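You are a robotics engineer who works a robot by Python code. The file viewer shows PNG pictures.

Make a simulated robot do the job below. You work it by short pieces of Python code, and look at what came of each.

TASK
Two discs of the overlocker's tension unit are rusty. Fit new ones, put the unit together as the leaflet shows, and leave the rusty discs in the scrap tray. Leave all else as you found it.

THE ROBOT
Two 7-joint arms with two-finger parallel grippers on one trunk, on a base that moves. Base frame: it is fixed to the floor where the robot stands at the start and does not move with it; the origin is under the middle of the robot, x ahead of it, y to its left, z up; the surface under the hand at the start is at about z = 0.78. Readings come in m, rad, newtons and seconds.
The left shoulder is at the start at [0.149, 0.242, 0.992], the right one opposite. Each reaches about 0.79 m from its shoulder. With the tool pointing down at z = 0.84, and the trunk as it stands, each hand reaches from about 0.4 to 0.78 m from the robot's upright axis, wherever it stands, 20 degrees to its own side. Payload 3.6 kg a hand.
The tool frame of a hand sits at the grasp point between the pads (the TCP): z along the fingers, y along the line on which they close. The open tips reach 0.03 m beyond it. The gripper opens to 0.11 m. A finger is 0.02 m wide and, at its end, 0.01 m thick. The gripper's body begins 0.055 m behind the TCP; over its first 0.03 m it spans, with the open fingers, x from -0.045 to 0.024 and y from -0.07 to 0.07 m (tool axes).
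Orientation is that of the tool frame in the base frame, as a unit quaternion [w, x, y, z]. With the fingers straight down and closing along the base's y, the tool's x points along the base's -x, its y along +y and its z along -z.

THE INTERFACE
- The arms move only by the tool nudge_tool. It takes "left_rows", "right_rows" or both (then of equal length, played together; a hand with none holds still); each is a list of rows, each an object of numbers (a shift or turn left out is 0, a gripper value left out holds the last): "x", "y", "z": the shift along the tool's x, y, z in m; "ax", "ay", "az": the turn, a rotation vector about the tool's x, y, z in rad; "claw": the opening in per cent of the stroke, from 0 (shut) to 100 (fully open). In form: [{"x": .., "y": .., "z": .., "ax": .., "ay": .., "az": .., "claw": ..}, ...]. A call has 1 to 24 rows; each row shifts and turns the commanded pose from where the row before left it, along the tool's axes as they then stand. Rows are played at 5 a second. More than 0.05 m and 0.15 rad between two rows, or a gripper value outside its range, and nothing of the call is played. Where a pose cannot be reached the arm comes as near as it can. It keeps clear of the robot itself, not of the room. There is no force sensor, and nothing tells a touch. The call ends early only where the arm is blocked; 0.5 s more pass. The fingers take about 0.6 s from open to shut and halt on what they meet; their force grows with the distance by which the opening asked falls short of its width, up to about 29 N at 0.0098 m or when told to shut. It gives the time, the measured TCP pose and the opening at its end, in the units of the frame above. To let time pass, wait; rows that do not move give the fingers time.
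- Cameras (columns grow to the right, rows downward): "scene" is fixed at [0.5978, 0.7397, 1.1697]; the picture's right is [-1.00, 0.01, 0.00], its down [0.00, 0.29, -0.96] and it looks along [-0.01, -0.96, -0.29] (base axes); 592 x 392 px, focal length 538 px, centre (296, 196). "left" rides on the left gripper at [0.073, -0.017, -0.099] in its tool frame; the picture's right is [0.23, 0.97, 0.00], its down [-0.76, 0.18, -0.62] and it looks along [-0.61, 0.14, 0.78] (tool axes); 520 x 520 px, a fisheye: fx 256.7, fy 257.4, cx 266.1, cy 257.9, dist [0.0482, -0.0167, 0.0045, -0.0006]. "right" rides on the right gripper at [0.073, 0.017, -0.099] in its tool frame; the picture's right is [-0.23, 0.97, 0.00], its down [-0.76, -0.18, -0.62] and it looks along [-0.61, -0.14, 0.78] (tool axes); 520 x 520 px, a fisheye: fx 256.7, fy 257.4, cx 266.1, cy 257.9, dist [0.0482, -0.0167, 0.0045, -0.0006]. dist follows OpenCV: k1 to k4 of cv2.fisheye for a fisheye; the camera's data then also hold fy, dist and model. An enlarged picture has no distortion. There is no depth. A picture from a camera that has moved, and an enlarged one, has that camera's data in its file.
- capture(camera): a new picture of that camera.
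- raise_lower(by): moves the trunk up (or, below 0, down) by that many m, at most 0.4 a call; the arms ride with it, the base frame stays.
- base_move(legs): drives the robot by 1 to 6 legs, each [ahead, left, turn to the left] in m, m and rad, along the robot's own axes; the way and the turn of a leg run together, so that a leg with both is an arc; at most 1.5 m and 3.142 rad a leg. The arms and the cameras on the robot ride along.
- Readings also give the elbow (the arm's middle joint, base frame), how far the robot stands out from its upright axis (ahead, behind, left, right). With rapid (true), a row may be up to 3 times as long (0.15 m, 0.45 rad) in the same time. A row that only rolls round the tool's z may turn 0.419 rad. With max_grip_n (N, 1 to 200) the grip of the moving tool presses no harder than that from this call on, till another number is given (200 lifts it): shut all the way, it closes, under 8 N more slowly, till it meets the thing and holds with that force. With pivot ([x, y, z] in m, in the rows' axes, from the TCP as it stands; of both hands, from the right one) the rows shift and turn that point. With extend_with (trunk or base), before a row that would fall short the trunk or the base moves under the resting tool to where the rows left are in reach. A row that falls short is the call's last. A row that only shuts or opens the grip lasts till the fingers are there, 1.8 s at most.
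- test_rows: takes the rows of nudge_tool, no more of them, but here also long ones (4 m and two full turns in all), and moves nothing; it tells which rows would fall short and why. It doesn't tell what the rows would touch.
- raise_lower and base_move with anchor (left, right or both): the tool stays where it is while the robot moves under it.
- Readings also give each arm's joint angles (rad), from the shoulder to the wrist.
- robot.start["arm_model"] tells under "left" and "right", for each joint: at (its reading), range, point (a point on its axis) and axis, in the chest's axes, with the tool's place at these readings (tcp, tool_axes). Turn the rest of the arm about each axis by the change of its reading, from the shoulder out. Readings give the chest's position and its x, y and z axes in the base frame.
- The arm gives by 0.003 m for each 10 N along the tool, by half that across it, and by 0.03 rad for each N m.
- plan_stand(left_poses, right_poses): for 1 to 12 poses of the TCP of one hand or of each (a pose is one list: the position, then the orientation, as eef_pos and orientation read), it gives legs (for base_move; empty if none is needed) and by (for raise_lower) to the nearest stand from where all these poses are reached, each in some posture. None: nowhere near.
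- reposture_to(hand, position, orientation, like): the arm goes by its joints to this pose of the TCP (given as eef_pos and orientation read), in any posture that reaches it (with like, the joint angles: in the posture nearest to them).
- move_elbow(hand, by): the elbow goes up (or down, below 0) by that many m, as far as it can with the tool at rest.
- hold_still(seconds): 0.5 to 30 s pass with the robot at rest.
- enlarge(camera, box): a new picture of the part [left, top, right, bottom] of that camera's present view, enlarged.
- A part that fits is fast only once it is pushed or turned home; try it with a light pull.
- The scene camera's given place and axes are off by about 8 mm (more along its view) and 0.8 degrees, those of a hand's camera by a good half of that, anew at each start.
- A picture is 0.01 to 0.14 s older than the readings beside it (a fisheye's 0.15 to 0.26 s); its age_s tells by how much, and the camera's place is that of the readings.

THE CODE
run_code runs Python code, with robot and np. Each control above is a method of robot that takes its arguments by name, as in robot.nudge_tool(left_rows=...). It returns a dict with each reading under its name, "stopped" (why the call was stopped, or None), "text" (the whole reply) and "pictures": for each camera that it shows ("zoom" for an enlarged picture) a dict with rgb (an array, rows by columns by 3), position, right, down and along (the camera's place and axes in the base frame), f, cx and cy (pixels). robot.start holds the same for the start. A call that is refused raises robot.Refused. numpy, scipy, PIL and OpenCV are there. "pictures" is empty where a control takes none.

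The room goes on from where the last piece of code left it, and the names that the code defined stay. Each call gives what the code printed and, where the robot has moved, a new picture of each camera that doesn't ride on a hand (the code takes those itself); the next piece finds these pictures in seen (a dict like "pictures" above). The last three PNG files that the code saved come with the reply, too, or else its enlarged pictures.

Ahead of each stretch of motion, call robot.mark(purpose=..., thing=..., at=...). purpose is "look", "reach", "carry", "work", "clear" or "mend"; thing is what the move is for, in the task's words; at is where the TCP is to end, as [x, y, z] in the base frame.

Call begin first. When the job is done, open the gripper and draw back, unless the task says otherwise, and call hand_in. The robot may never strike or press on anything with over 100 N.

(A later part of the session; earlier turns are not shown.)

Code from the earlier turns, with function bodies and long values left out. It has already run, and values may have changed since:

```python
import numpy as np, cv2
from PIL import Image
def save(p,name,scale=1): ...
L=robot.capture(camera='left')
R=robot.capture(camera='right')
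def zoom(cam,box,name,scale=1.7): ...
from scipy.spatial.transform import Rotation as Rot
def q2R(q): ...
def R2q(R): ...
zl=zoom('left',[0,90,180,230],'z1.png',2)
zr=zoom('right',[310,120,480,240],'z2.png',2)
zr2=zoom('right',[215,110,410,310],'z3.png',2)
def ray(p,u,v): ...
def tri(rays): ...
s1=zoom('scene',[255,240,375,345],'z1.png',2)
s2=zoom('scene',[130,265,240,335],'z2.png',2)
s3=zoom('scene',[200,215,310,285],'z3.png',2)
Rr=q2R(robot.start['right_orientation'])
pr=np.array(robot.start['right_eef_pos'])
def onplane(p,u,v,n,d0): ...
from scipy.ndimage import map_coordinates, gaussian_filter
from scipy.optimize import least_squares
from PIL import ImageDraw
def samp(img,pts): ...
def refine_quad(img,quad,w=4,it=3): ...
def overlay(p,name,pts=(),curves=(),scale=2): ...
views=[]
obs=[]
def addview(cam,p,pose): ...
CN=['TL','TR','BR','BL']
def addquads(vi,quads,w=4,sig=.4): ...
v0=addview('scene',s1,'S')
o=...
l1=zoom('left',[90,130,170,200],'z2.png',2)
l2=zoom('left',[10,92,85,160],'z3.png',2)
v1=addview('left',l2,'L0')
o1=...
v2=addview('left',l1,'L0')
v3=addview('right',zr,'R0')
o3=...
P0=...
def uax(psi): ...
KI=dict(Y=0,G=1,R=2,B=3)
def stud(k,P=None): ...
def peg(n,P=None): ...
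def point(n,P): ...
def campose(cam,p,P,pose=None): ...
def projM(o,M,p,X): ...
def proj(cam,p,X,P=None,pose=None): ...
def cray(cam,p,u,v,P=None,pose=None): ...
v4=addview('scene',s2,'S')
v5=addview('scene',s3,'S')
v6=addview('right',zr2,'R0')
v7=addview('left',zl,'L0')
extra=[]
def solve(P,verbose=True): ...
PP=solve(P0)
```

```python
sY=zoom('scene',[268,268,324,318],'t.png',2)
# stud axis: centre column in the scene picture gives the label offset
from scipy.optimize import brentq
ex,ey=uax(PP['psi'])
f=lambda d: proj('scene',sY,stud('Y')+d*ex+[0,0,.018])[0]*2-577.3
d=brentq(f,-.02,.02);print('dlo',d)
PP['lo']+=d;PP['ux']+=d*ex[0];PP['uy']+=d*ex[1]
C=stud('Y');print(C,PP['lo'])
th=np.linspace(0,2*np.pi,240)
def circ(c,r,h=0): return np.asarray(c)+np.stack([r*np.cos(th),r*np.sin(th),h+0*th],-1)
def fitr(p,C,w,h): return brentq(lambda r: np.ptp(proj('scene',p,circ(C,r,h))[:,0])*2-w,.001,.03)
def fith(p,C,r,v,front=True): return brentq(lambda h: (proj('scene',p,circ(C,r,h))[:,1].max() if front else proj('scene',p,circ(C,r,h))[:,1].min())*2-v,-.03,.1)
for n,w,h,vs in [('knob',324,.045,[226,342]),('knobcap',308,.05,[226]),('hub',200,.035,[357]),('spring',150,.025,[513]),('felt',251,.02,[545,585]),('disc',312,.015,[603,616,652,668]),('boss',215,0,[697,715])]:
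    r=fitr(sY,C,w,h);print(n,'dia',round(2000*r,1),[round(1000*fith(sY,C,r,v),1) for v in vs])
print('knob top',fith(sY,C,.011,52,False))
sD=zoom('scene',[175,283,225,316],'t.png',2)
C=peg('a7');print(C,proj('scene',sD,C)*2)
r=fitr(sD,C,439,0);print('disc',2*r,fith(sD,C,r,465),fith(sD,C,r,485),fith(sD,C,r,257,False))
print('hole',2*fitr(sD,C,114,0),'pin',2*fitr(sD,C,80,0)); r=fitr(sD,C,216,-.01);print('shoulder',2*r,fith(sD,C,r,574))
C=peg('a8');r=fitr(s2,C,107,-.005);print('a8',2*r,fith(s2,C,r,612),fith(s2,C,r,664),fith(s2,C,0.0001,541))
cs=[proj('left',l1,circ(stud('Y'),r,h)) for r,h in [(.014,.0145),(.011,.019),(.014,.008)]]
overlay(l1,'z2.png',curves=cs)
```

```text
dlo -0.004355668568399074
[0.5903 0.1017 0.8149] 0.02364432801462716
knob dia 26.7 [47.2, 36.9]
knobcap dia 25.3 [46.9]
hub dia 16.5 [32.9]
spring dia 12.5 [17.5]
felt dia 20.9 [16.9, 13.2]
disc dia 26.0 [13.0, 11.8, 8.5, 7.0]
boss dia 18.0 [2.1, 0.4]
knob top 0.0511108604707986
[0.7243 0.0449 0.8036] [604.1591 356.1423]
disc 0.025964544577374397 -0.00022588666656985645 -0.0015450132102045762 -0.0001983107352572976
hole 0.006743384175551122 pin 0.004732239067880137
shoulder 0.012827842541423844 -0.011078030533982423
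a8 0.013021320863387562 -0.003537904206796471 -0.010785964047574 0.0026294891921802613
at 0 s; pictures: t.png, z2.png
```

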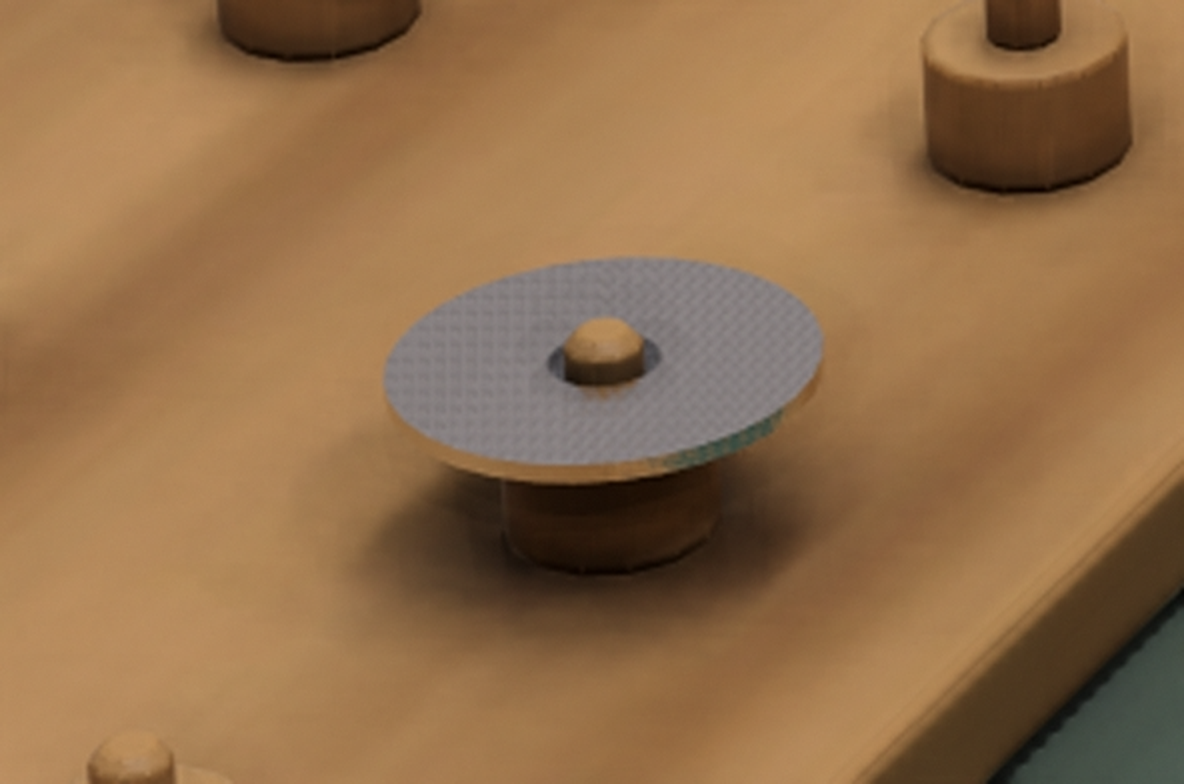

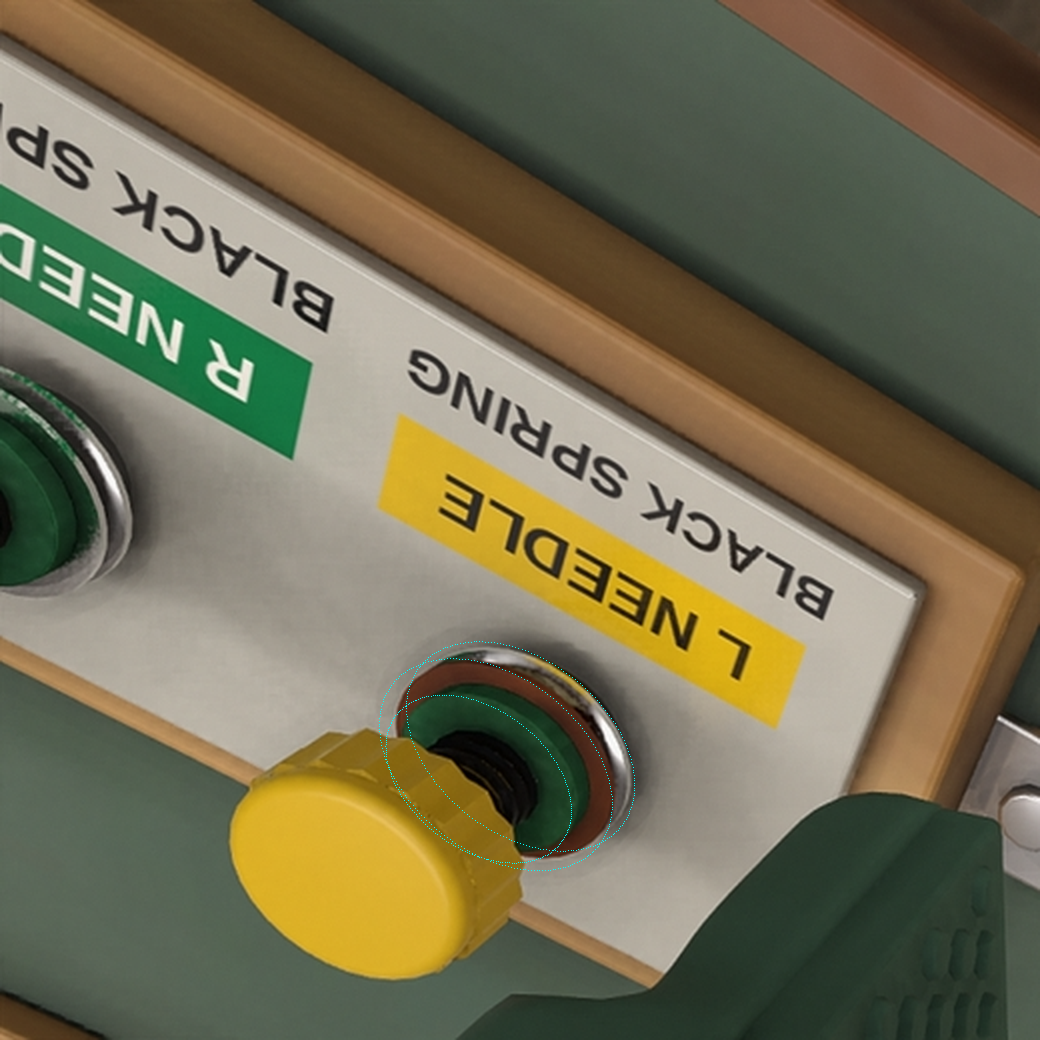

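```python
def Ryaw(y): return Rot.from_rotvec([0,0,y]).as_matrix()@np.diag([-1.,1,-1])
tray=onplane(zr2,238/2,320/2,[0,0,1],.795);print('tray',tray,[onplane(zr2,u/2,v/2,[0,0,1],.80) for u,v in [(110,145),(392,185),(335,500),(95,470)]])
pts=dict(Y=stud('Y')+[0,0,.04],Yh=stud('Y')+[0,0,.11],R=stud('R')+[0,0,.04],tray=tray+[0,0,.03],trayh=tray+[0,0,.12])
for n in ['a1','a2','a3','a4','a5','a6','a7','a8','b2','b3','b4','b5']: pts[n]=peg(n)+[0,0,.027]
pts['a7h']=peg('a7')+[0,0,.10]
for hand in ('right','left'):
  p0=np.array(robot.start[hand+'_eef_pos']);R0=q2R(robot.start[hand+'_orientation'])
  for n,X in pts.items():
    d=R0.T@(X-p0)
    t=robot.test_rows(**{hand+'_rows':[dict(x=d[0],y=d[1],z=d[2])]})
    print(hand,n,X,t['text'][:260].replace('\n',' | '))
for yaw in (0,-.368):
  print(robot.plan_stand(right_poses=[list(pts[n])+R2q(Ryaw(yaw)) for n in ['Y','Yh','R','tray','trayh','a1','a3','a5','a6','a7','a7h','a8']])['text'])
```

```text
tray [ 0.4742 -0.1798  0.795 ] [array([ 0.4175, -0.2039,  0.8   ]), array([ 0.4462, -0.1261,  0.8   ]), array([ 0.5391, -0.1606,  0.8   ]), array([ 0.5097, -0.2391,  0.8   ])]
right Y [0.5903 0.1017 0.8549] every row is in reach
right Yh [0.5903 0.1017 0.9249] every row is in reach
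right R [ 0.547  -0.0106  0.8549] every row is in reach
right tray [ 0.4742 -0.1798  0.825 ] every row is in reach
right trayh [ 0.4742 -0.1798  0.915 ] every row is in reach
right a1 [ 0.6116 -0.2472  0.8306] every row is in reach
right a2 [ 0.6304 -0.1985  0.8306] every row is in reach
right a3 [ 0.6491 -0.1498  0.8306] every row is in reach
right a4 [ 0.6679 -0.1011  0.8306] every row is in reach
right a5 [ 0.6867 -0.0524  0.8306] every row is in reach
right a6 [ 0.7055 -0.0037  0.8306] right hand would fall short: row 1 (row 1: joint 7 at its end (1 is at the shoulder); short by 0.023 m and 0.017 rad; the last pose is in reach with the trunk moved by -0.05 m; with extend_with the robot looks for a place from which the rows are in reach)
right a7 [0.7243 0.0449 0.8306] right hand would fall short: row 1 (row 1: joint 7 at its end (1 is at the shoulder); short by 0.069 m and 0.0 rad; no clear posture reaches the last pose from here; it does with the base 0.1 m ahead and 0.0 to the left; it does with the tool turned by [0.367,
right a8 [0.743  0.0936 0.8306] right hand would fall short: row 1 (row 1: joint 7 at its end (1 is at the shoulder); short by 0.115 m and 0.0 rad; no clear posture reaches the last pose from here; it does with the base 0.2 m ahead and 0.0 to the left; with extend_with the robot looks for a 
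right b2 [ 0.6791 -0.2173  0.8306] right hand would fall short: row 1 (row 1: joint 7 at its end (1 is at the shoulder); short by 0.003 m and 0.0 rad; another posture of the arm reaches the last pose; with extend_with the robot looks for a place from which the rows are in reach)
right b3 [ 0.6979 -0.1686  0.8306] right hand would fall short: row 1 (row 1: joint 7 at its end (1 is at the shoulder); short by 0.009 m and 0.0 rad; another posture of the arm reaches the last pose; with extend_with the robot looks for a place from which the rows are in reach)
right b4 [ 0.7166 -0.1199  0.8306] right hand would fall short: row 1 (row 1: joint 7 at its end (1 is at the shoulder); short by 0.029 m and 0.0 rad; another posture of the arm reaches the last pose; with extend_with the robot looks for a place from which the rows are in reach)
right b5 [ 0.7354 -0.0712  0.8306] right hand would fall short: row 1 (row 1: joint 7 at its end (1 is at the shoulder); short by 0.054 m and 0.0 rad; the last pose is in reach with the trunk moved by -0.05 m; with extend_with the robot looks for a place from which the rows are in reach)
right a7h [0.7243 0.0449 0.9036] right hand would fall short: row 1 (row 1: joint 7 at its end (1 is at the shoulder); short by 0.089 m and 0.0 rad; no clear posture reaches the last pose from here; it does with the base 0.071 m ahead and 0.071 to the left; it does with the tool turned by [0.
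left Y [0.5903 0.1017 0.8549] every row is in reach
left Yh [0.5903 0.1017 0.9249] every row is in reach
left R [ 0.547  -0.0106  0.8549] every row is in reach
left tray [ 0.4742 -0.1798  0.825 ] left hand would fall short: row 1 (row 1: the arm would meet the other arm; short by 0.129 m and 0.0 rad; another posture of the arm reaches the last pose; with extend_with the robot looks for a place from which the rows are in reach)
left trayh [ 0.4742 -0.1798  0.915 ] left hand would fall short: row 1 (row 1: the arm would meet the other arm; short by 0.122 m and 0.0 rad; the last pose is in reach with the trunk moved by 0.1 m; with extend_with the robot looks for a place from which the rows are in reach)
left a1 [ 0.6116 -0.2472  0.8306] left hand would fall short: row 1 (row 1: joint 2 at its end (1 is at the shoulder); short by 0.113 m and 0.0 rad; no clear posture reaches the last pose from here; it does with the base 0.0 m ahead and -0.2 to the left; with extend_with the robot looks for a 
left a2 [ 0.6304 -0.1985  0.8306] left hand would fall short: row 1 (row 1: joint 2 at its end (1 is at the shoulder); short by 0.08 m and 0.0 rad; no clear posture reaches the last pose from here; it does with the base 0.071 m ahead and -0.071 to the left; it does with the tool turned by [-0.
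left a3 [ 0.6491 -0.1498  0.8306] left hand would fall short: row 1 (row 1: joint 2 at its end (1 is at the shoulder); short by 0.05 m and 0.0 rad; no clear posture reaches the last pose from here; it does with the base 0.1 m ahead and 0.0 to the left; it does with the tool turned by [-0.367, 
left a4 [ 0.6679 -0.1011  0.8306] left hand would fall short: row 1 (row 1: joint 2 at its end (1 is at the shoulder); short by 0.026 m and 0.0 rad; the last pose is in reach with the trunk moved by -0.1 m; with extend_with the robot looks for a place from which the rows are in reach)
left a5 [ 0.6867 -0.0524  0.8306] left hand would fall short: row 1 (row 1: joint 2 at its end (1 is at the shoulder); short by 0.014 m and 0.0 rad; the last pose is in reach with the trunk moved by -0.05 m; with extend_with the robot looks for a place from which the rows are in reach)
left a6 [ 0.7055 -0.0037  0.8306] left hand would fall short: row 1 (row 1: the arm is stretched; short by 0.008 m and 0.0 rad; the last pose is in reach with the trunk moved by -0.05 m; with extend_with the robot looks for a place from which the rows are in reach)
left a7 [0.7243 0.0449 0.8306] left hand would fall short: row 1 (row 1: the arm is stretched; short by 0.008 m and 0.0 rad; the last pose is in reach with the trunk moved by -0.05 m; with extend_with the robot looks for a place from which the rows are in reach)
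left a8 [0.743  0.0936 0.8306] left hand would fall short: row 1 (row 1: the arm is stretched; short by 0.012 m and 0.0 rad; the last pose is in reach with the trunk moved by -0.05 m; with extend_with the robot looks for a place from which the rows are in reach)
left b2 [ 0.6791 -0.2173  0.8306] left hand would fall short: row 1 (row 1: joint 2 at its end (1 is at the shoulder); short by 0.132 m and 0.0 rad; no clear posture reaches the last pose from here; it does with the base 0.141 m ahead and -0.141 to the left; with extend_with the robot looks fo
left b3 [ 0.6979 -0.1686  0.8306] left hand would fall short: row 1 (row 1: joint 2 at its end (1 is at the shoulder); short by 0.109 m and 0.0 rad; no clear posture reaches the last pose from here; it does with the base 0.2 m ahead and 0.0 to the left; with extend_with the robot looks for a p
left b4 [ 0.7166 -0.1199  0.8306] left hand would fall short: row 1 (row 1: joint 2 at its end (1 is at the shoulder); short by 0.094 m and 0.0 rad; no clear posture reaches the last pose from here; it does with the base 0.2 m ahead and 0.0 to the left; with extend_with the robot looks for a p
left b5 [ 0.7354 -0.0712  0.8306] left hand would fall short: row 1 (row 1: the arm is stretched; short by 0.081 m and 0.0 rad; no clear posture reaches the last pose from here; it does with the base 0.2 m ahead and 0.0 to the left; with extend_with the robot looks for a place from which the r
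left a7h [0.7243 0.0449 0.9036] left hand would fall short: row 1 (row 1: the arm is stretched; short by 0.016 m and 0.0 rad; the last pose is in reach with the trunk moved by -0.1 m; with extend_with the robot looks for a place from which the rows are in reach)
legs: [[0.15, 0.225, 0.0]]
by: -0.1
legs: [[0.15, 0.225, 0.0]]
by: -0.1
at 0 s; pictures: scene
```

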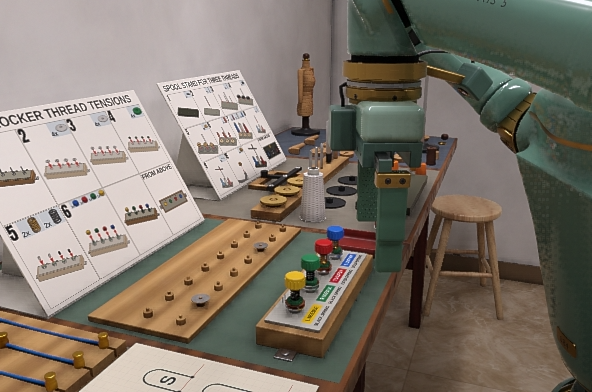

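```python
def rows_between(p0,R0,p1,R1):
    d=R0.T@(p1-p0);a=Rot.from_matrix(R0.T@R1).as_rotvec()
    return dict(x=d[0],y=d[1],z=d[2],ax=a[0],ay=a[1],az=a[2])
def teststand(bx,by,bt,yaw,names,dz=0):
    p=np.array(robot.start['right_eef_pos']);Rc=q2R(robot.start['right_orientation']);rows=[]
    B=Rot.from_rotvec([0,0,bt]).as_matrix()
    for n in names:
        X=B.T@(pts[n]-[bx,by,dz]);Rn=Ryaw(yaw-bt);rows.append(rows_between(p,Rc,X,Rn));p,Rc=X,Rn
    return robot.test_rows(right_rows=rows)['text'][:330].replace('\n',' | ')
for n in ['a1','a2','a3','a4','a5','a6','a7','b4','b3']: pts[n+'h']=peg(n)+[0,0,.11]
names=['Yh','Y','Yh','a6h','a6','a7h','a7','a7h','Yh','R','trayh','tray','trayh','a1h','a1','b3','b4h','Yh']
for st in [(0,0,0,-.368),(.08,0,0,-.368),(.12,0,0,-.368),(.1,.05,0,-.368),(.12,.08,0,-.368),(.06,0,.3,0),(.06,.03,.3,-.368),(.08,.03,.3,0),(.1,.05,.3,0),(.1,.05,.3,-.368),(.05,0,.5,0),(.08,.03,.5,0)]:
    print(st,teststand(*st,names))
print('edge',[onplane(zr2,u/2,v/2,[0,0,1],.782) for u,v in [(200,0),(1040,105)]])
print('base front',[onplane(R['pictures']['right'],u/2,v/2,[0,0,1],h) for u,v,h in [(540,60,.2),(500,72,.08),(690,40,.08)]])
```

```text
(0, 0, 0, -0.368) right hand would fall short: row 4, 5, 6, 7, 8, 9 (row 4: joint 2, 7 at its end (1 is at the shoulder); short by 0.037 m and 0.0 rad; another posture of the arm reaches the last pose; with extend_with the robot looks for a place from which the rows are in reach)
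(0.08, 0, 0, -0.368) every row is in reach
(0.12, 0, 0, -0.368) right hand would fall short: row 12, 13 (row 12: joint 4 at its end (1 is at the shoulder); short by 0.089 m and 0.0 rad; another posture of the arm reaches the last pose; with extend_with the robot looks for a place from which the rows are in reach)
(0.1, 0.05, 0, -0.368) right hand would fall short: row 12, 13 (row 12: joint 4 at its end (1 is at the shoulder); short by 0.068 m and 0.0 rad; another posture of the arm reaches the last pose; with extend_with the robot looks for a place from which the rows are in reach)
(0.12, 0.08, 0, -0.368) right hand would fall short: row 11, 12, 13 (row 11: joint 4 at its end (1 is at the shoulder); short by 0.034 m and 0.0 rad; another posture of the arm reaches the last pose; with extend_with the robot looks for a place from which the rows are in reach)
(0.06, 0, 0.3, 0) right hand would fall short: row 11, 12, 13 (row 11: joint 4 at its end (1 is at the shoulder); short by 0.041 m and 0.0 rad; another posture of the arm reaches the last pose; with extend_with the robot looks for a place from which the rows are in reach)
(0.06, 0.03, 0.3, -0.368) right hand would fall short: row 11, 12, 13 (row 11: joint 4 at its end (1 is at the shoulder); short by 0.048 m and 0.0 rad; another posture of the arm reaches the last pose; with extend_with the robot looks for a place from which the rows are in reach)
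(0.08, 0.03, 0.3, 0) right hand would fall short: row 11, 12, 13, 14, 18 (row 11: joint 4 at its end (1 is at the shoulder); short by 0.102 m and 0.0 rad; another posture of the arm reaches the last pose; with extend_with the robot looks for a place from which the rows are in reach)
(0.1, 0.05, 0.3, 0) right hand would fall short: row 11, 12, 13, 14 (row 11: joint 4 at its end (1 is at the shoulder); short by 0.149 m and 0.0 rad; another posture of the arm reaches the last pose; with extend_with the robot looks for a place from which the rows are in reach)
(0.1, 0.05, 0.3, -0.368) right hand would fall short: row 11, 12, 13, 14 (row 11: joint 4 at its end (1 is at the shoulder); short by 0.149 m and 0.0 rad; another posture of the arm reaches the last pose; with extend_with the robot looks for a place from which the rows are in reach)
(0.05, 0, 0.5, 0) right hand would fall short: row 11, 12, 13, 14 (row 11: joint 4 at its end (1 is at the shoulder); short by 0.115 m and 0.0 rad; another posture of the arm reaches the last pose; with extend_with the robot looks for a place from which the rows are in reach)
(0.08, 0.03, 0.5, 0) right hand would fall short: row 11, 12, 13, 14 (row 11: joint 4 at its end (1 is at the shoulder); short by 0.183 m and 0.0 rad; another posture of the arm reaches the last pose; with extend_with the robot looks for a place from which the rows are in reach)
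edge [array([ 0.3912, -0.1707,  0.782 ]), array([0.4724, 0.0659, 0.782 ])]
base front [array([ 0.1979, -0.0963,  0.2   ]), array([ 0.182 , -0.1671,  0.08  ]), array([0.1764, 0.1993, 0.08  ])]
at 0 s; pictures: scene
```

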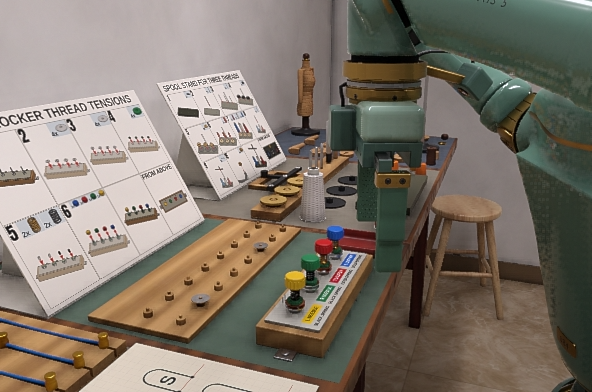

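```python
pts['tray']=np.array([.492,-.187,.825]);pts['trayh']=np.array([.492,-.187,.91])
for n in ['a1','a2','a3','a4','a5','a6','a7','b4','b3','b2']: pts[n+'h']=peg(n)+[0,0,.09]
names=['Yh','Y','Yh','a6h','a6','a7h','a7','a7h','Yh','R','trayh','tray','trayh','a1h','a1','b3','b4h','Yh']
for yaw in (-.368,-.15,0):
  for st in [(.06,0,0),(.07,0,0),(.08,0,0),(.09,0,0),(.1,0,0),(.11,0,0),(.08,.04,0),(.09,.04,0),(.1,.04,0)]:
    print(yaw,st,teststand(*st,yaw,names)[:150])
```

```text
-0.368 (0.06, 0, 0) every row is in reach
-0.368 (0.07, 0, 0) every row is in reach
-0.368 (0.08, 0, 0) every row is in reach
-0.368 (0.09, 0, 0) every row is in reach
-0.368 (0.1, 0, 0) every row is in reach
-0.368 (0.11, 0, 0) every row is in reach
-0.368 (0.08, 0.04, 0) every row is in reach
-0.368 (0.09, 0.04, 0) every row is in reach
-0.368 (0.1, 0.04, 0) every row is in reach
-0.15 (0.06, 0, 0) every row is in reach
-0.15 (0.07, 0, 0) every row is in reach
-0.15 (0.08, 0, 0) every row is in reach
-0.15 (0.09, 0, 0) every row is in reach
-0.15 (0.1, 0, 0) every row is in reach
-0.15 (0.11, 0, 0) every row is in reach
-0.15 (0.08, 0.04, 0) every row is in reach
-0.15 (0.09, 0.04, 0) every row is in reach
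-0.15 (0.1, 0.04, 0) every row is in reach
0 (0.06, 0, 0) right hand would fall short: row 8 (row 8: joint 7 at its end (1 is at the shoulder); short by 0.005 m and 0.0 rad; another posture of the arm reaches
0 (0.07, 0, 0) every row is in reach
0 (0.08, 0, 0) every row is in reach
0 (0.09, 0, 0) every row is in reach
0 (0.1, 0, 0) every row is in reach
0 (0.11, 0, 0) every row is in reach
0 (0.08, 0.04, 0) every row is in reach
0 (0.09, 0.04, 0) every row is in reach
0 (0.1, 0.04, 0) every row is in reach
at 0 s; pictures: scene
```

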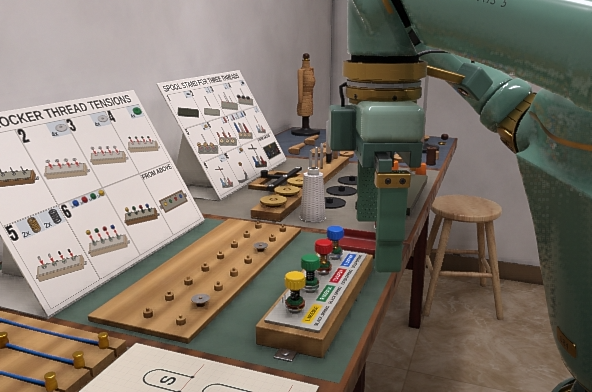

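```python
robot.mark(purpose='reach',thing='tension unit',at=[0.539,-0.166,1.066])
r=robot.base_move(legs=[[0.09,0,0]],anchor='left');print(r['text'])
last=r
def caminfo(hand,p,r):
    Rt=q2R(r[hand+'_orientation']);pt=np.array(r[hand+'_eef_pos'])
    print(hand,'cam in tool',Rt.T@(p['position']-pt),Rt.T@p['along'],Rt.T@p['right'])
pR=robot.capture(camera='right')['pictures']['right'];caminfo('right',pR,r);save(pR,'r.png',2)
pL=robot.capture(camera='left')['pictures']['left'];caminfo('left',pL,r)
caminfo('right',R['pictures']['right'],robot.start);caminfo('left',L['pictures']['left'],robot.start)
```

```text
t: 1.6
left_eef_pos: [0.5159, 0.2669, 1.0065]
left_orientation: [0.0, -0.001, 1.0, 0.0]
left_gripper_width: 0.11
left_joint angles: [2.95, 0.916, -2.143, 1.958, 2.857, -2.0, 1.55]
left_elbow: [0.3186, 0.4743, 1.1649]
right_eef_pos: [0.4929, -0.1658, 1.0664]
right_orientation: [-0.002, 0.0, 1.0, 0.0]
right_gripper_width: 0.1099
right_joint angles: [2.672, 0.693, -1.592, 1.857, -1.73, 2.302, -2.737]
right_elbow: [0.3828, -0.4212, 1.166]
trunk travel left (down, up): [-0.114, 0.649]
robot x, y, heading: [0.0452, 0.0019, -0.001]
stands out: [0.526, 0.3, 0.55, 0.481]
chest position: [0.1741, 0.0001, 0.9992]
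chest axes: [[0.9332, 0.0, -0.3593], [0.0, 1.0, -0.0001], [0.3593, 0.0001, 0.9332]]
cut short: leg 1
right cam in tool [ 0.0728  0.0167 -0.0978] [-0.6083 -0.1424  0.7808] [-0.2282  0.9737 -0.0003]
left cam in tool [ 0.0736 -0.0169 -0.0986] [-0.6062  0.1409  0.7828] [0.2273 0.9739 0.0008]
right cam in tool [ 0.074   0.0163 -0.1001] [-0.6094 -0.142   0.78  ] [-0.2269  0.9739 -0.    ]
left cam in tool [ 0.0722 -0.017  -0.0977] [-0.6072  0.1417  0.7817] [0.2274 0.9738 0.0001]
at 2 s; pictures: scene, r.png
```

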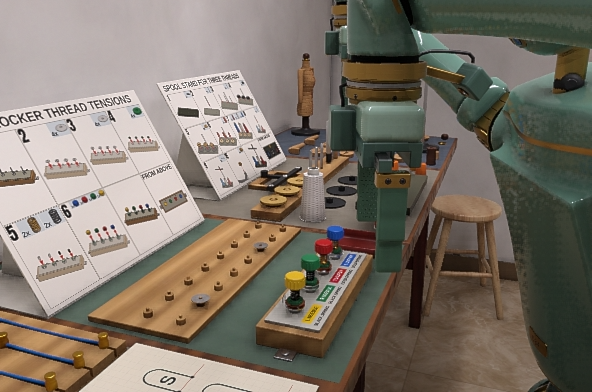

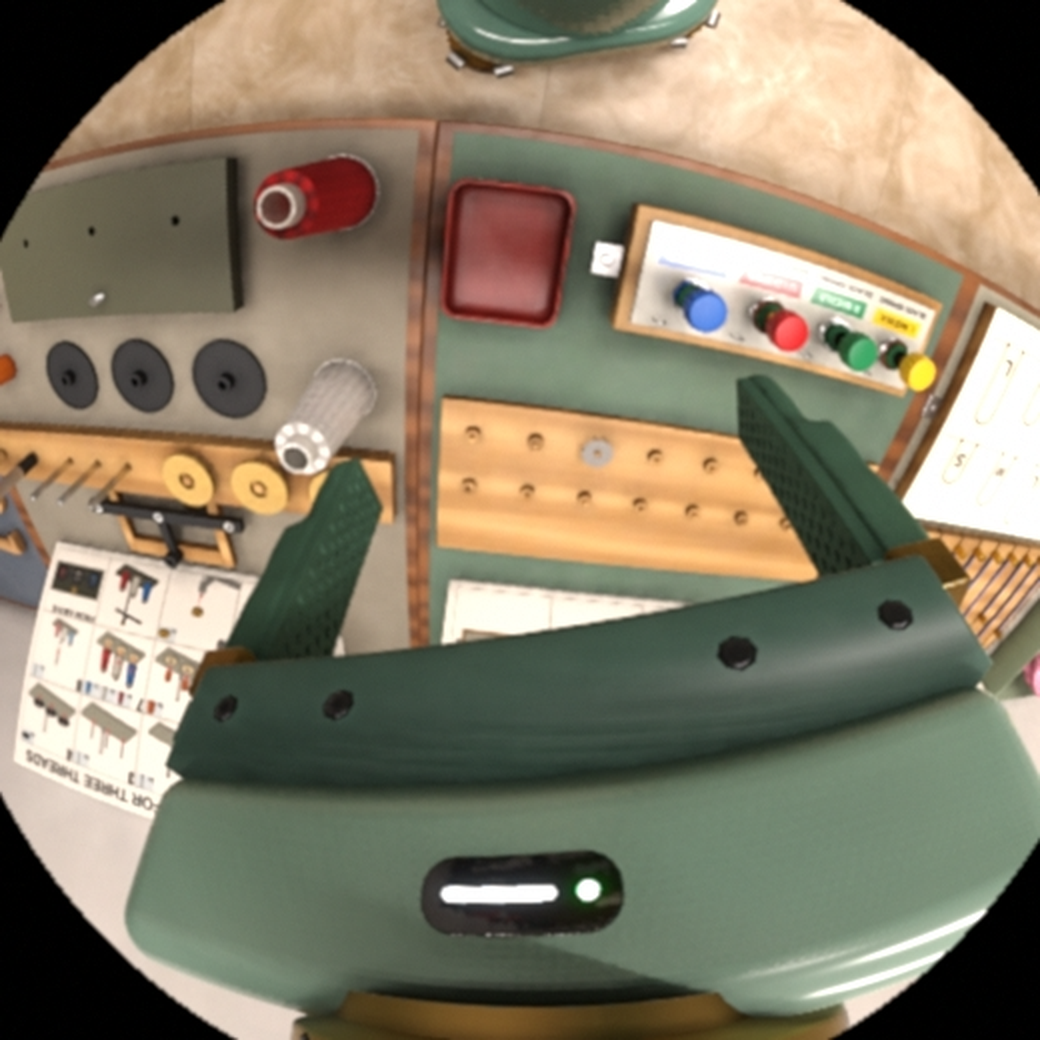

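```python
def teststand2(bx,by,bt,yaw,names,dz=0):
    p=np.array(last['right_eef_pos']);Rc=q2R(last['right_orientation']);rows=[]
    for n in names:
        X=pts[n]-[bx,by,dz];Rn=Ryaw(yaw-bt);rows.append(rows_between(p,Rc,X,Rn));p,Rc=X,Rn
    return robot.test_rows(right_rows=rows)['text'][:330].replace('\n',' | ')
for yaw in (-.368,-.5,-.2):
    for bx in (-.01,0,.01,.02): print(yaw,bx,teststand2(bx,0,0,yaw,names))
```

```text
-0.368 -0.01 right hand would fall short: row 6, 7, 8 (row 6: joint 2 at its end (1 is at the shoulder); short by 0.025 m and 0.0 rad; another posture of the arm reaches the last pose; with extend_with the robot looks for a place from which the rows are in reach)
-0.368 0 right hand would fall short: row 6, 7, 8 (row 6: the arm is stretched; short by 0.01 m and 0.0 rad; another posture of the arm reaches the last pose; with extend_with the robot looks for a place from which the rows are in reach)
-0.368 0.01 every row is in reach
-0.368 0.02 every row is in reach
-0.5 -0.01 right hand would fall short: row 6, 7, 8 (row 6: joint 2 at its end (1 is at the shoulder); short by 0.025 m and 0.0 rad; another posture of the arm reaches the last pose; with extend_with the robot looks for a place from which the rows are in reach)
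-0.5 0 right hand would fall short: row 6, 7, 8 (row 6: joint 2 at its end (1 is at the shoulder); short by 0.01 m and 0.0 rad; another posture of the arm reaches the last pose; with extend_with the robot looks for a place from which the rows are in reach)
-0.5 0.01 every row is in reach
-0.5 0.02 every row is in reach
-0.2 -0.01 right hand would fall short: row 6, 7, 8 (row 6: joint 7 at its end (1 is at the shoulder); short by 0.026 m and 0.0 rad; another posture of the arm reaches the last pose; with extend_with the robot looks for a place from which the rows are in reach)
-0.2 0 right hand would fall short: row 6, 7, 8 (row 6: joint 7 at its end (1 is at the shoulder); short by 0.011 m and 0.0 rad; another posture of the arm reaches the last pose; with extend_with the robot looks for a place from which the rows are in reach)
-0.2 0.01 every row is in reach
-0.2 0.02 every row is in reach
at 2 s; pictures: scene
```

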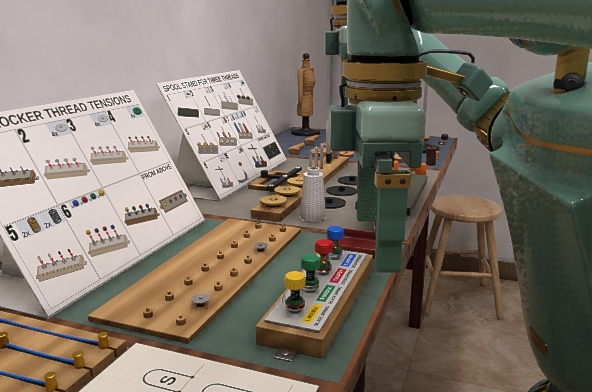

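```python
def teststand3(bx,bt,yaw,names):
    p=np.array(last['right_eef_pos']);Rc=q2R(last['right_orientation']);rows=[];c=np.array([.0452,.0019,0]);B=Rot.from_rotvec([0,0,bt]).as_matrix()
    for n in names:
        X=B.T@(pts[n]-c-[bx,0,0])+c;Rn=Ryaw(yaw-bt);rows.append(rows_between(p,Rc,X,Rn));p,Rc=X,Rn
    return robot.test_rows(right_rows=rows)['text'][:200].replace('\n',' | ')
T=[teststand3(bx,bt,-.368,names) for bx,bt in [(.025,.1),(.015,.08),(.035,.12)]];print(T)
if T[0].startswith('every'):
    r=robot.base_move(legs=[[0.025,0,0.1]]);print(r['text']);last=r
    print(teststand2(0,0,0,-.368,names))
    pR=robot.capture(camera='right')['pictures']['right'];caminfo('right',pR,r);save(pR,'r.png',2)
```

```text
['every row is in reach', 'every row is in reach', 'right hand would fall short: row 12 (row 12: joint 4 at its end (1 is at the shoulder); short by 0.011 m and 0.0 rad; another posture of the arm reaches the last pose; with extend_with the robot looks']
t: 2.9
left_eef_pos: [0.5125, 0.3131, 1.0064]
left_orientation: [0.0, -0.049, 0.999, -0.001]
left_gripper_width: 0.11
left_joint angles: [2.948, 0.916, -2.142, 1.958, 2.857, -2.002, 1.552]
left_elbow: [0.2951, 0.4998, 1.1625]
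right_eef_pos: [0.5319, -0.1207, 1.0653]
right_orientation: [-0.001, -0.049, 0.999, 0.0]
right_gripper_width: 0.1099
right_joint angles: [2.672, 0.695, -1.592, 1.857, -1.73, 2.304, -2.737]
right_elbow: [0.4489, -0.3798, 1.1634]
trunk travel left (down, up): [-0.114, 0.649]
robot x, y, heading: [0.0705, 0.0031, 0.102]
stands out: [0.527, 0.312, 0.55, 0.481]
chest position: [0.1983, 0.0139, 1.001]
chest axes: [[0.9283, 0.0918, -0.3603], [-0.0986, 0.9951, -0.0003], [0.3585, 0.0357, 0.9329]]
every row is in reach
right cam in tool [ 0.0729  0.0175 -0.0997] [-0.6066 -0.1418  0.7823] [-0.2267  0.974   0.0008]
at 3 s; pictures: scene, r.png
```

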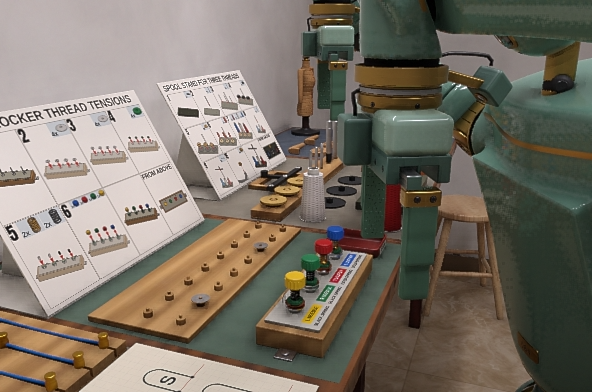

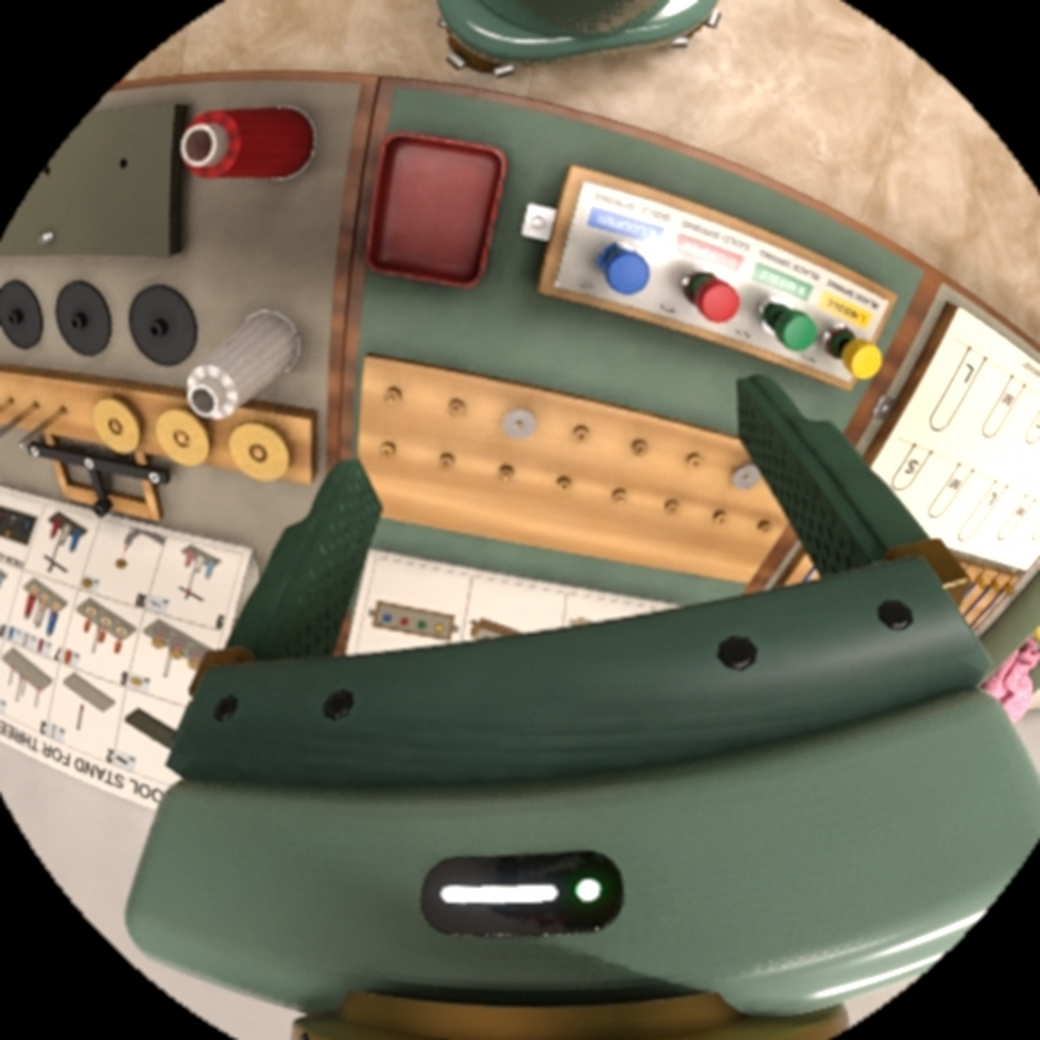

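```python
full={}
def cap(cam):
    full[cam]=robot.capture(camera=cam)['pictures'][cam];return full[cam]
def zoomat(cam,Xs,margin=8,minw=60,name=None,scale=2):
    uv=proj(cam,full[cam],np.array(Xs).reshape(-1,3));lo=uv.min(0)-margin;hi=uv.max(0)+margin
    c=(lo+hi)/2;w=np.maximum(hi-lo,[minw,minw*(392/592 if cam=='scene' else 1)])/2
    H,W=full[cam]['rgb'].shape[:2]
    box=[int(max(0,c[0]-w[0])),int(max(0,c[1]-w[1])),int(min(W,c[0]+w[0]+1)),int(min(H,c[1]+w[1]+1))]
    z=robot.enlarge(camera=cam,box=box)['pictures']['zoom']
    if name: save(z,name,scale)
    return z
def edgeshift(img,curve,w=6,mask=None,it=3):
    curve=np.array(curve);t=np.gradient(curve,axis=0);n=np.stack([t[:,1],-t[:,0]],1);n/=np.linalg.norm(n,axis=1,keepdims=True)
    if (n*(curve-curve.mean(0))).sum()<0:n=-n
    g=gaussian_filter(img.astype(float),(.8,.8,0));sh=np.zeros(2);gr=0
    if mask is not None: curve=curve[mask];n=n[mask]
    for i in range(it):
        ww=w if i==0 else max(2.5,w/2);s=np.arange(-ww,ww+.01,.25)
        col=samp(g,(curve+sh+gr*n)[:,None,:]+s[None,:,None]*n[:,None,:])
        gg=np.linalg.norm(np.gradient(col,axis=1),axis=2);k=gg.argmax(1);e=s[k];wt=np.minimum(gg.max(1),np.median(gg.max(1)))
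        f=least_squares(lambda x:(n@x[:2]+x[2]-e)*wt/wt.max(),[0,0,0],loss='cauchy',f_scale=.5)
        sh=sh+f.x[:2];gr+=f.x[2]
    return sh,gr,np.median(np.abs(f.fun))
def newpose(n):
    for i in range(6): PP[f'{n}_{i}']=0.
def add_labels(cam,pose,ks,w=8,name=None):
    z=zoomat(cam,[point(k+c,PP) for k in ks for c in CN]);vi=addview(cam,z,pose)
    pred={k:proj(cam,z,[point(k+c,PP) for c in CN],pose=pose) for k in ks}
    o=addquads(vi,pred,w,.6)
    print(ks,'shift',np.round((np.array(o)-np.concatenate(list(pred.values()))).mean(0),1),'sd',np.round((np.array(o)-np.concatenate(list(pred.values()))).std(0),1))
    if name: overlay(z,name,o)
def add_disc(cam,pose,n,w=10,name=None):
    c=peg(n)+[0,0,-.0002];z=zoomat(cam,circ(c,.013),10);vi=addview(cam,z,pose)
    cv=proj(cam,z,circ(c,.013,-.0003),pose=pose);sh,gr,e=edgeshift(z['rgb'],cv,w);uv=proj(cam,z,peg(n),pose=pose)+sh
    obs.append((vi,n,uv[0],uv[1],.8));print(n,sh,gr,e)
    if name: overlay(z,name,[uv],[cv+sh])
cap('right');cap('scene');newpose('R0');newpose('R1')
add_labels('right','R1','YG',name='z1.png');add_disc('right','R1','a3',name='z2.png')
_=zoomat('right',[point(k+c,PP) for k in 'RB' for c in CN],name='z3.png')
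```

```text
YG shift [-1.  -1.1] sd [0.6 0.2]
a3 [ 4.3122 -4.539 ] 0.26314797619592845 0.24688916320450865
at 3 s; pictures: z1.png, z2.png, z3.png
```

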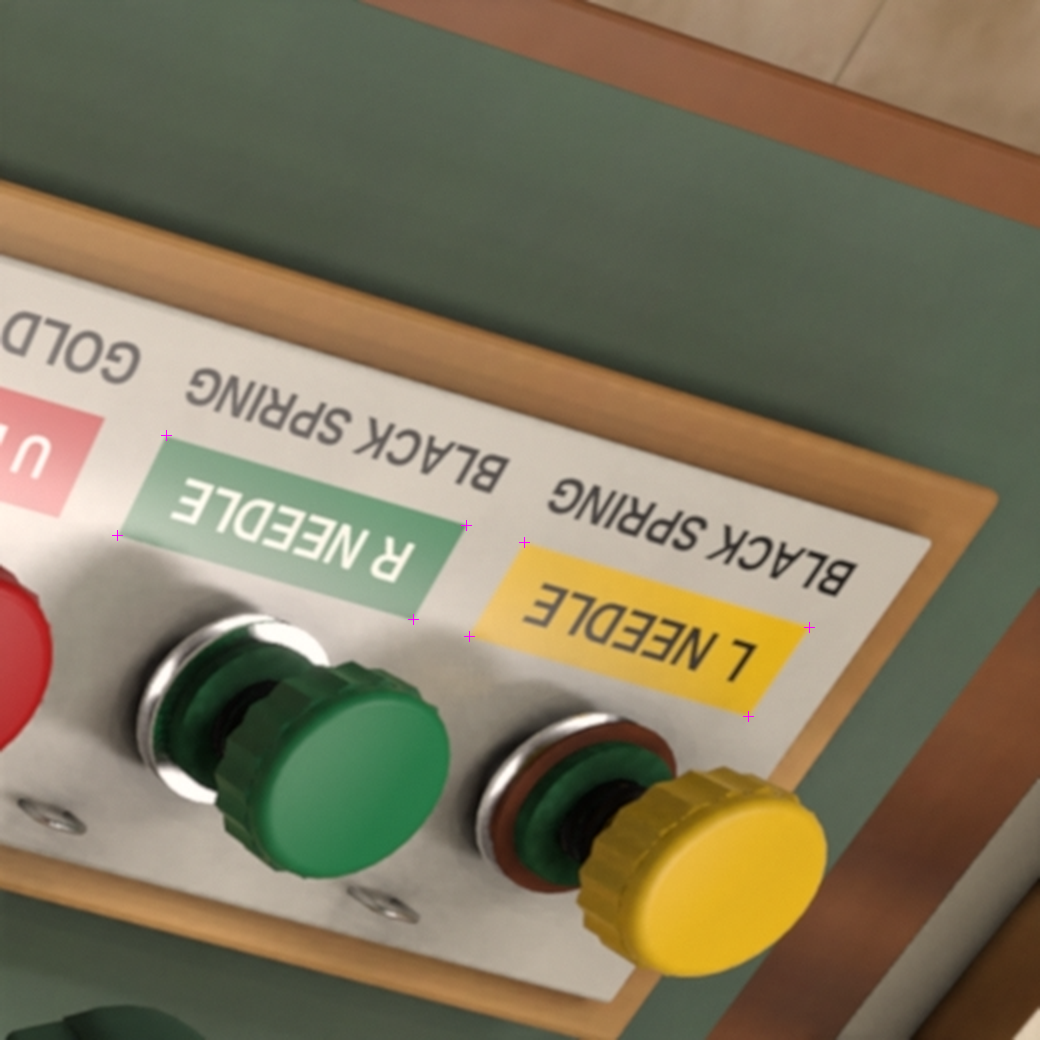

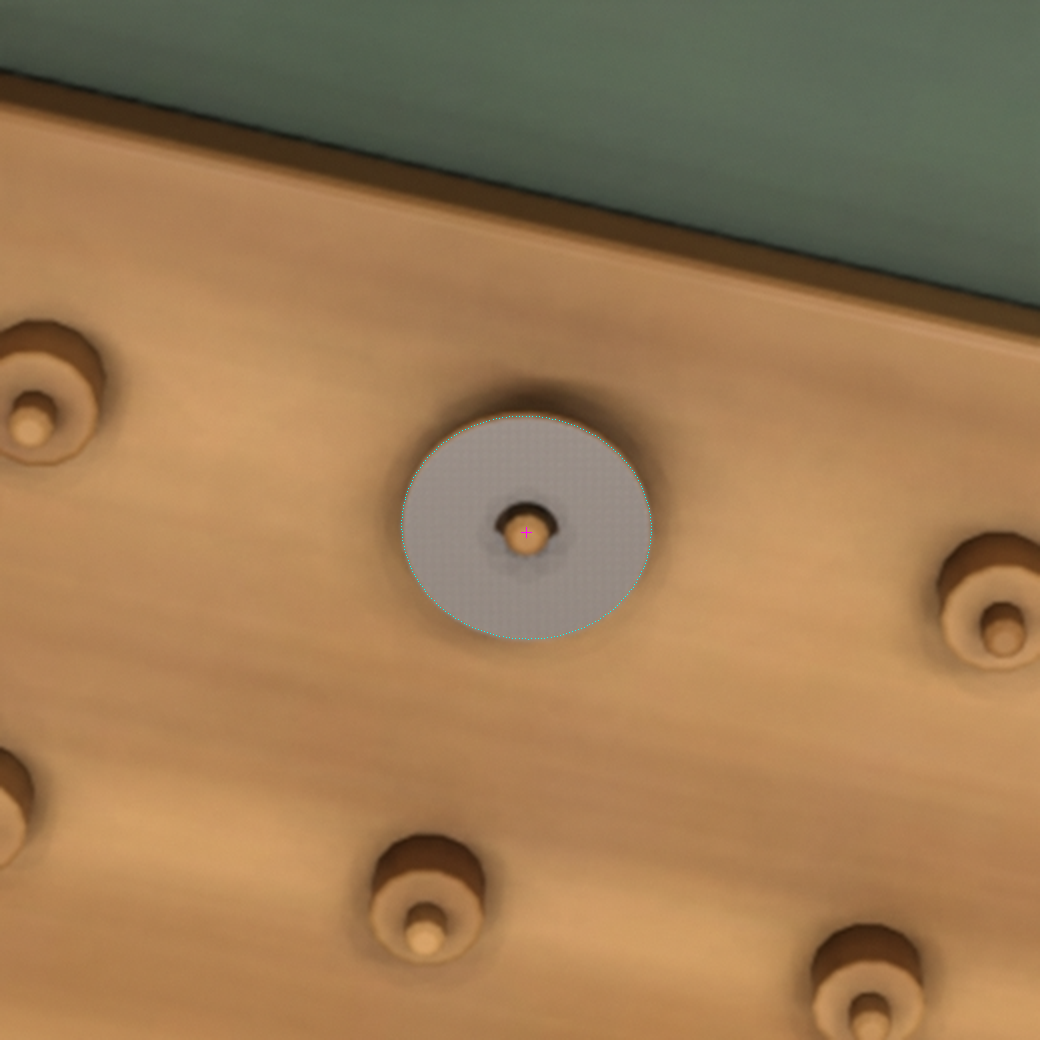

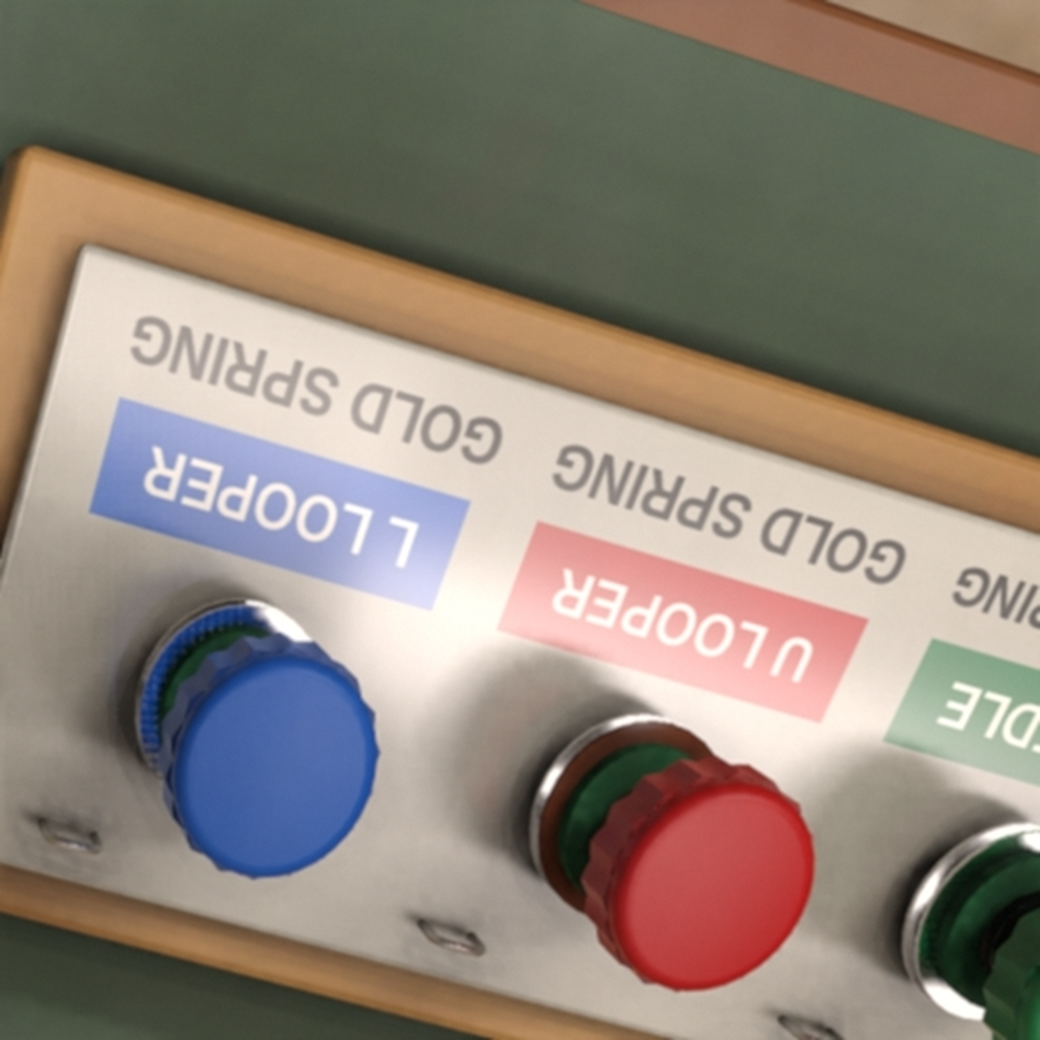

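```python
add_labels('right','R1','RB')
extra.clear()
def ex_lo(Q):
    return [(proj('scene',sY,stud('Y',Q)+[0,0,.018],Q)[0]*2-577.3)/1.5]
extra.append(ex_lo)
PP=solve(PP)
from scipy.spatial.transform import Slerp
YAW=-.368
cmd=dict(p=np.array(last['right_eef_pos'],float),R=q2R(last['right_orientation']),w=.11)
log=[]
def play(poses,**kw):
    """poses: list of (p,R,width or None)"""
    global last
    for i in range(0,len(poses),24):
        rows=[];p,Rc=cmd['p'],cmd['R']
        for X,Rn,w in poses[i:i+24]:
            r_=rows_between(p,Rc,np.array(X),Rn);r_={k:float(v) for k,v in r_.items()}
            if w is not None: r_['claw']=float(np.clip(w/.11*100,0,100))
            rows.append(r_);p,Rc=np.array(X,float),Rn
        last=robot.nudge_tool(right_rows=rows,**kw)
        cmd['p'],cmd['R']=p,Rc
        ws=[w for _,_,w in poses[i:i+24] if w is not None]
        if ws: cmd['w']=ws[-1]
        e=np.array(last['right_eef_pos'])-cmd['p'];er=Rot.from_matrix(q2R(last['right_orientation'])@cmd['R'].T).as_rotvec()
        log.append((cmd['p'].copy(),cmd['R'].copy(),last))
        print('t',last['t'],'cmd',cmd['p'],'err mm',np.round(e*1000,1),'rot',np.round(er,3),'w',last['right_gripper_width'],'stopped',last['stopped'])
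        if last['stopped'] or 'short' in last['text']: print(last['text']);raise RuntimeError('stopped')
def path(wps,R1=None,w=None,vmax=.04,v0=.012,v1=.008,rad=.02,wspan=(0,1),acc=.014):
    """rounded polyline from the commanded place; step lengths ease in and out"""
    P=[cmd['p']]+[np.array(x,float) for x in wps];D=[P[0]]
    for i in range(1,len(P)-1):
        a,b,c=P[i-1],P[i],P[i+1];la,lc=np.linalg.norm(a-b),np.linalg.norm(c-b)
        if la<1e-6 or lc<1e-6: continue
        s=b+(a-b)/la*min(rad,la/2);e=b+(c-b)/lc*min(rad,lc/2)
        for t in np.linspace(0,1,12): D.append((1-t)**2*s+2*t*(1-t)*b+t*t*e)
    D.append(P[-1]);D=np.array(D);S_=np.r_[0,np.cumsum(np.linalg.norm(np.diff(D,axis=0),axis=1)+1e-9)];Lt=S_[-1]
    R1=cmd['R'] if R1 is None else R1;ang=np.linalg.norm(Rot.from_matrix(cmd['R'].T@R1).as_rotvec())
    if ang>1e-3: vmax=min(vmax,Lt*.13/ang)
    n=1
    while True:
        st=np.minimum(np.minimum(v0+acc*np.arange(n),v1+acc*np.arange(n)[::-1]),vmax)
        if st.sum()>=Lt: break
        n+=1
    s=np.cumsum(st)/st.sum();sl=Slerp([0,1],Rot.from_matrix([cmd['R'],R1]));out=[]
    for f in s:
        f=min(f,1.);g=np.clip((f-wspan[0])/(wspan[1]-wspan[0]),0,1)
        out.append((np.array([np.interp(f*Lt,S_,D[:,k]) for k in range(3)]),sl(f).as_matrix(),None if w is None else cmd['w']+(w-cmd['w'])*g))
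    return out
RW=Ryaw(YAW);TIP=.03
tgt=stud('Y')+[0,0,.051+.015+TIP]
robot.mark(purpose='reach',thing='yellow knob',at=list(stud('Y')+[0,0,.038+TIP]))
play(path([tgt+[-.005,-.03,.04],tgt],RW,.040,rad=.05))
print(last['text'])
pR=cap('right');caminfo('right',pR,last);save(pR,'r.png',2);cap('scene')
sc=zoomat('scene',[stud('Y'),stud('Y')+[0,0,.11]],name='z1.png')
```

```text
RB shift [ 1.3 -0.4] sd [0.7 0.4]
cost 20.12309063329299 n 194
ux=0.5903(2.4) uy=0.1018(2.6) uz=0.8124(2.9) psi=-0.3677(3.0) pitch=0.0604(0.4) lw=0.0504(0.3) lh=0.0135(0.1) lo=0.0238(0.2) bx=0.6496(2.8) by=-0.1507(3.5) bz=0.8011(3.0) bpsi=-0.3676(3.3) bp=0.0524(0.3) bq=0.0525(0.4) scene0=-0.0095(1.3) scene1=-0.0002(3.1) scene2=0.0016(2.0) scene3=0.0039(3.0) scene4=-0.0008(2.5) scene5=0.0037(4.2) left0=-0.0042(3.8) left1=0.0034(3.1) left2=-0.0009(2.8) left3=0.0042(2.5) left4=0.0011(2.2) left5=0.0013(2.2) right0=0.0017(3.6) right1=-0.0019(2.6) right2=-0.0006(2.6) right3=-0.0035(3.2) right4=-0.0003(2.3) right5=-0.0007(2.2)
big []
t 6.1 cmd [0.5903 0.1018 0.9084] err mm [0.5 0.1 1.3] rot [-0.002  0.002  0.004] w 0.0399 stopped None
t: 6.1
left_eef_pos: [0.5124, 0.3129, 1.0066]
left_orientation: [0.0, -0.049, 0.999, -0.001]
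left_gripper_width: 0.11
left_joint angles: [2.95, 0.916, -2.142, 1.958, 2.857, -2.002, 1.552]
left_elbow: [0.2951, 0.4998, 1.1625]
right_eef_pos: [0.5908, 0.1019, 0.9097]
right_orientation: [-0.001, 0.181, 0.984, -0.001]
right_gripper_width: 0.0399
right_joint angles: [2.25, 0.047, -1.618, 1.429, -1.883, 1.93, -1.929]
right_elbow: [0.5336, -0.1807, 1.0879]
right joints allow a turn about the tool's z of: [5.411, -1.047]
trunk travel left (down, up): [-0.114, 0.649]
robot x, y, heading: [0.0705, 0.003, 0.1]
stands out: [0.589, 0.312, 0.55, 0.301]
chest position: [0.198, 0.0138, 1.0011]
chest axes: [[0.9284, 0.0915, -0.36], [-0.0982, 0.9952, -0.0002], [0.3583, 0.0355, 0.9329]]
right cam in tool [ 0.0734  0.0174 -0.098 ] [-0.6064 -0.1409  0.7826] [-0.2271  0.974  -0.0006]
at 6 s; pictures: scene, r.png, z1.png
```

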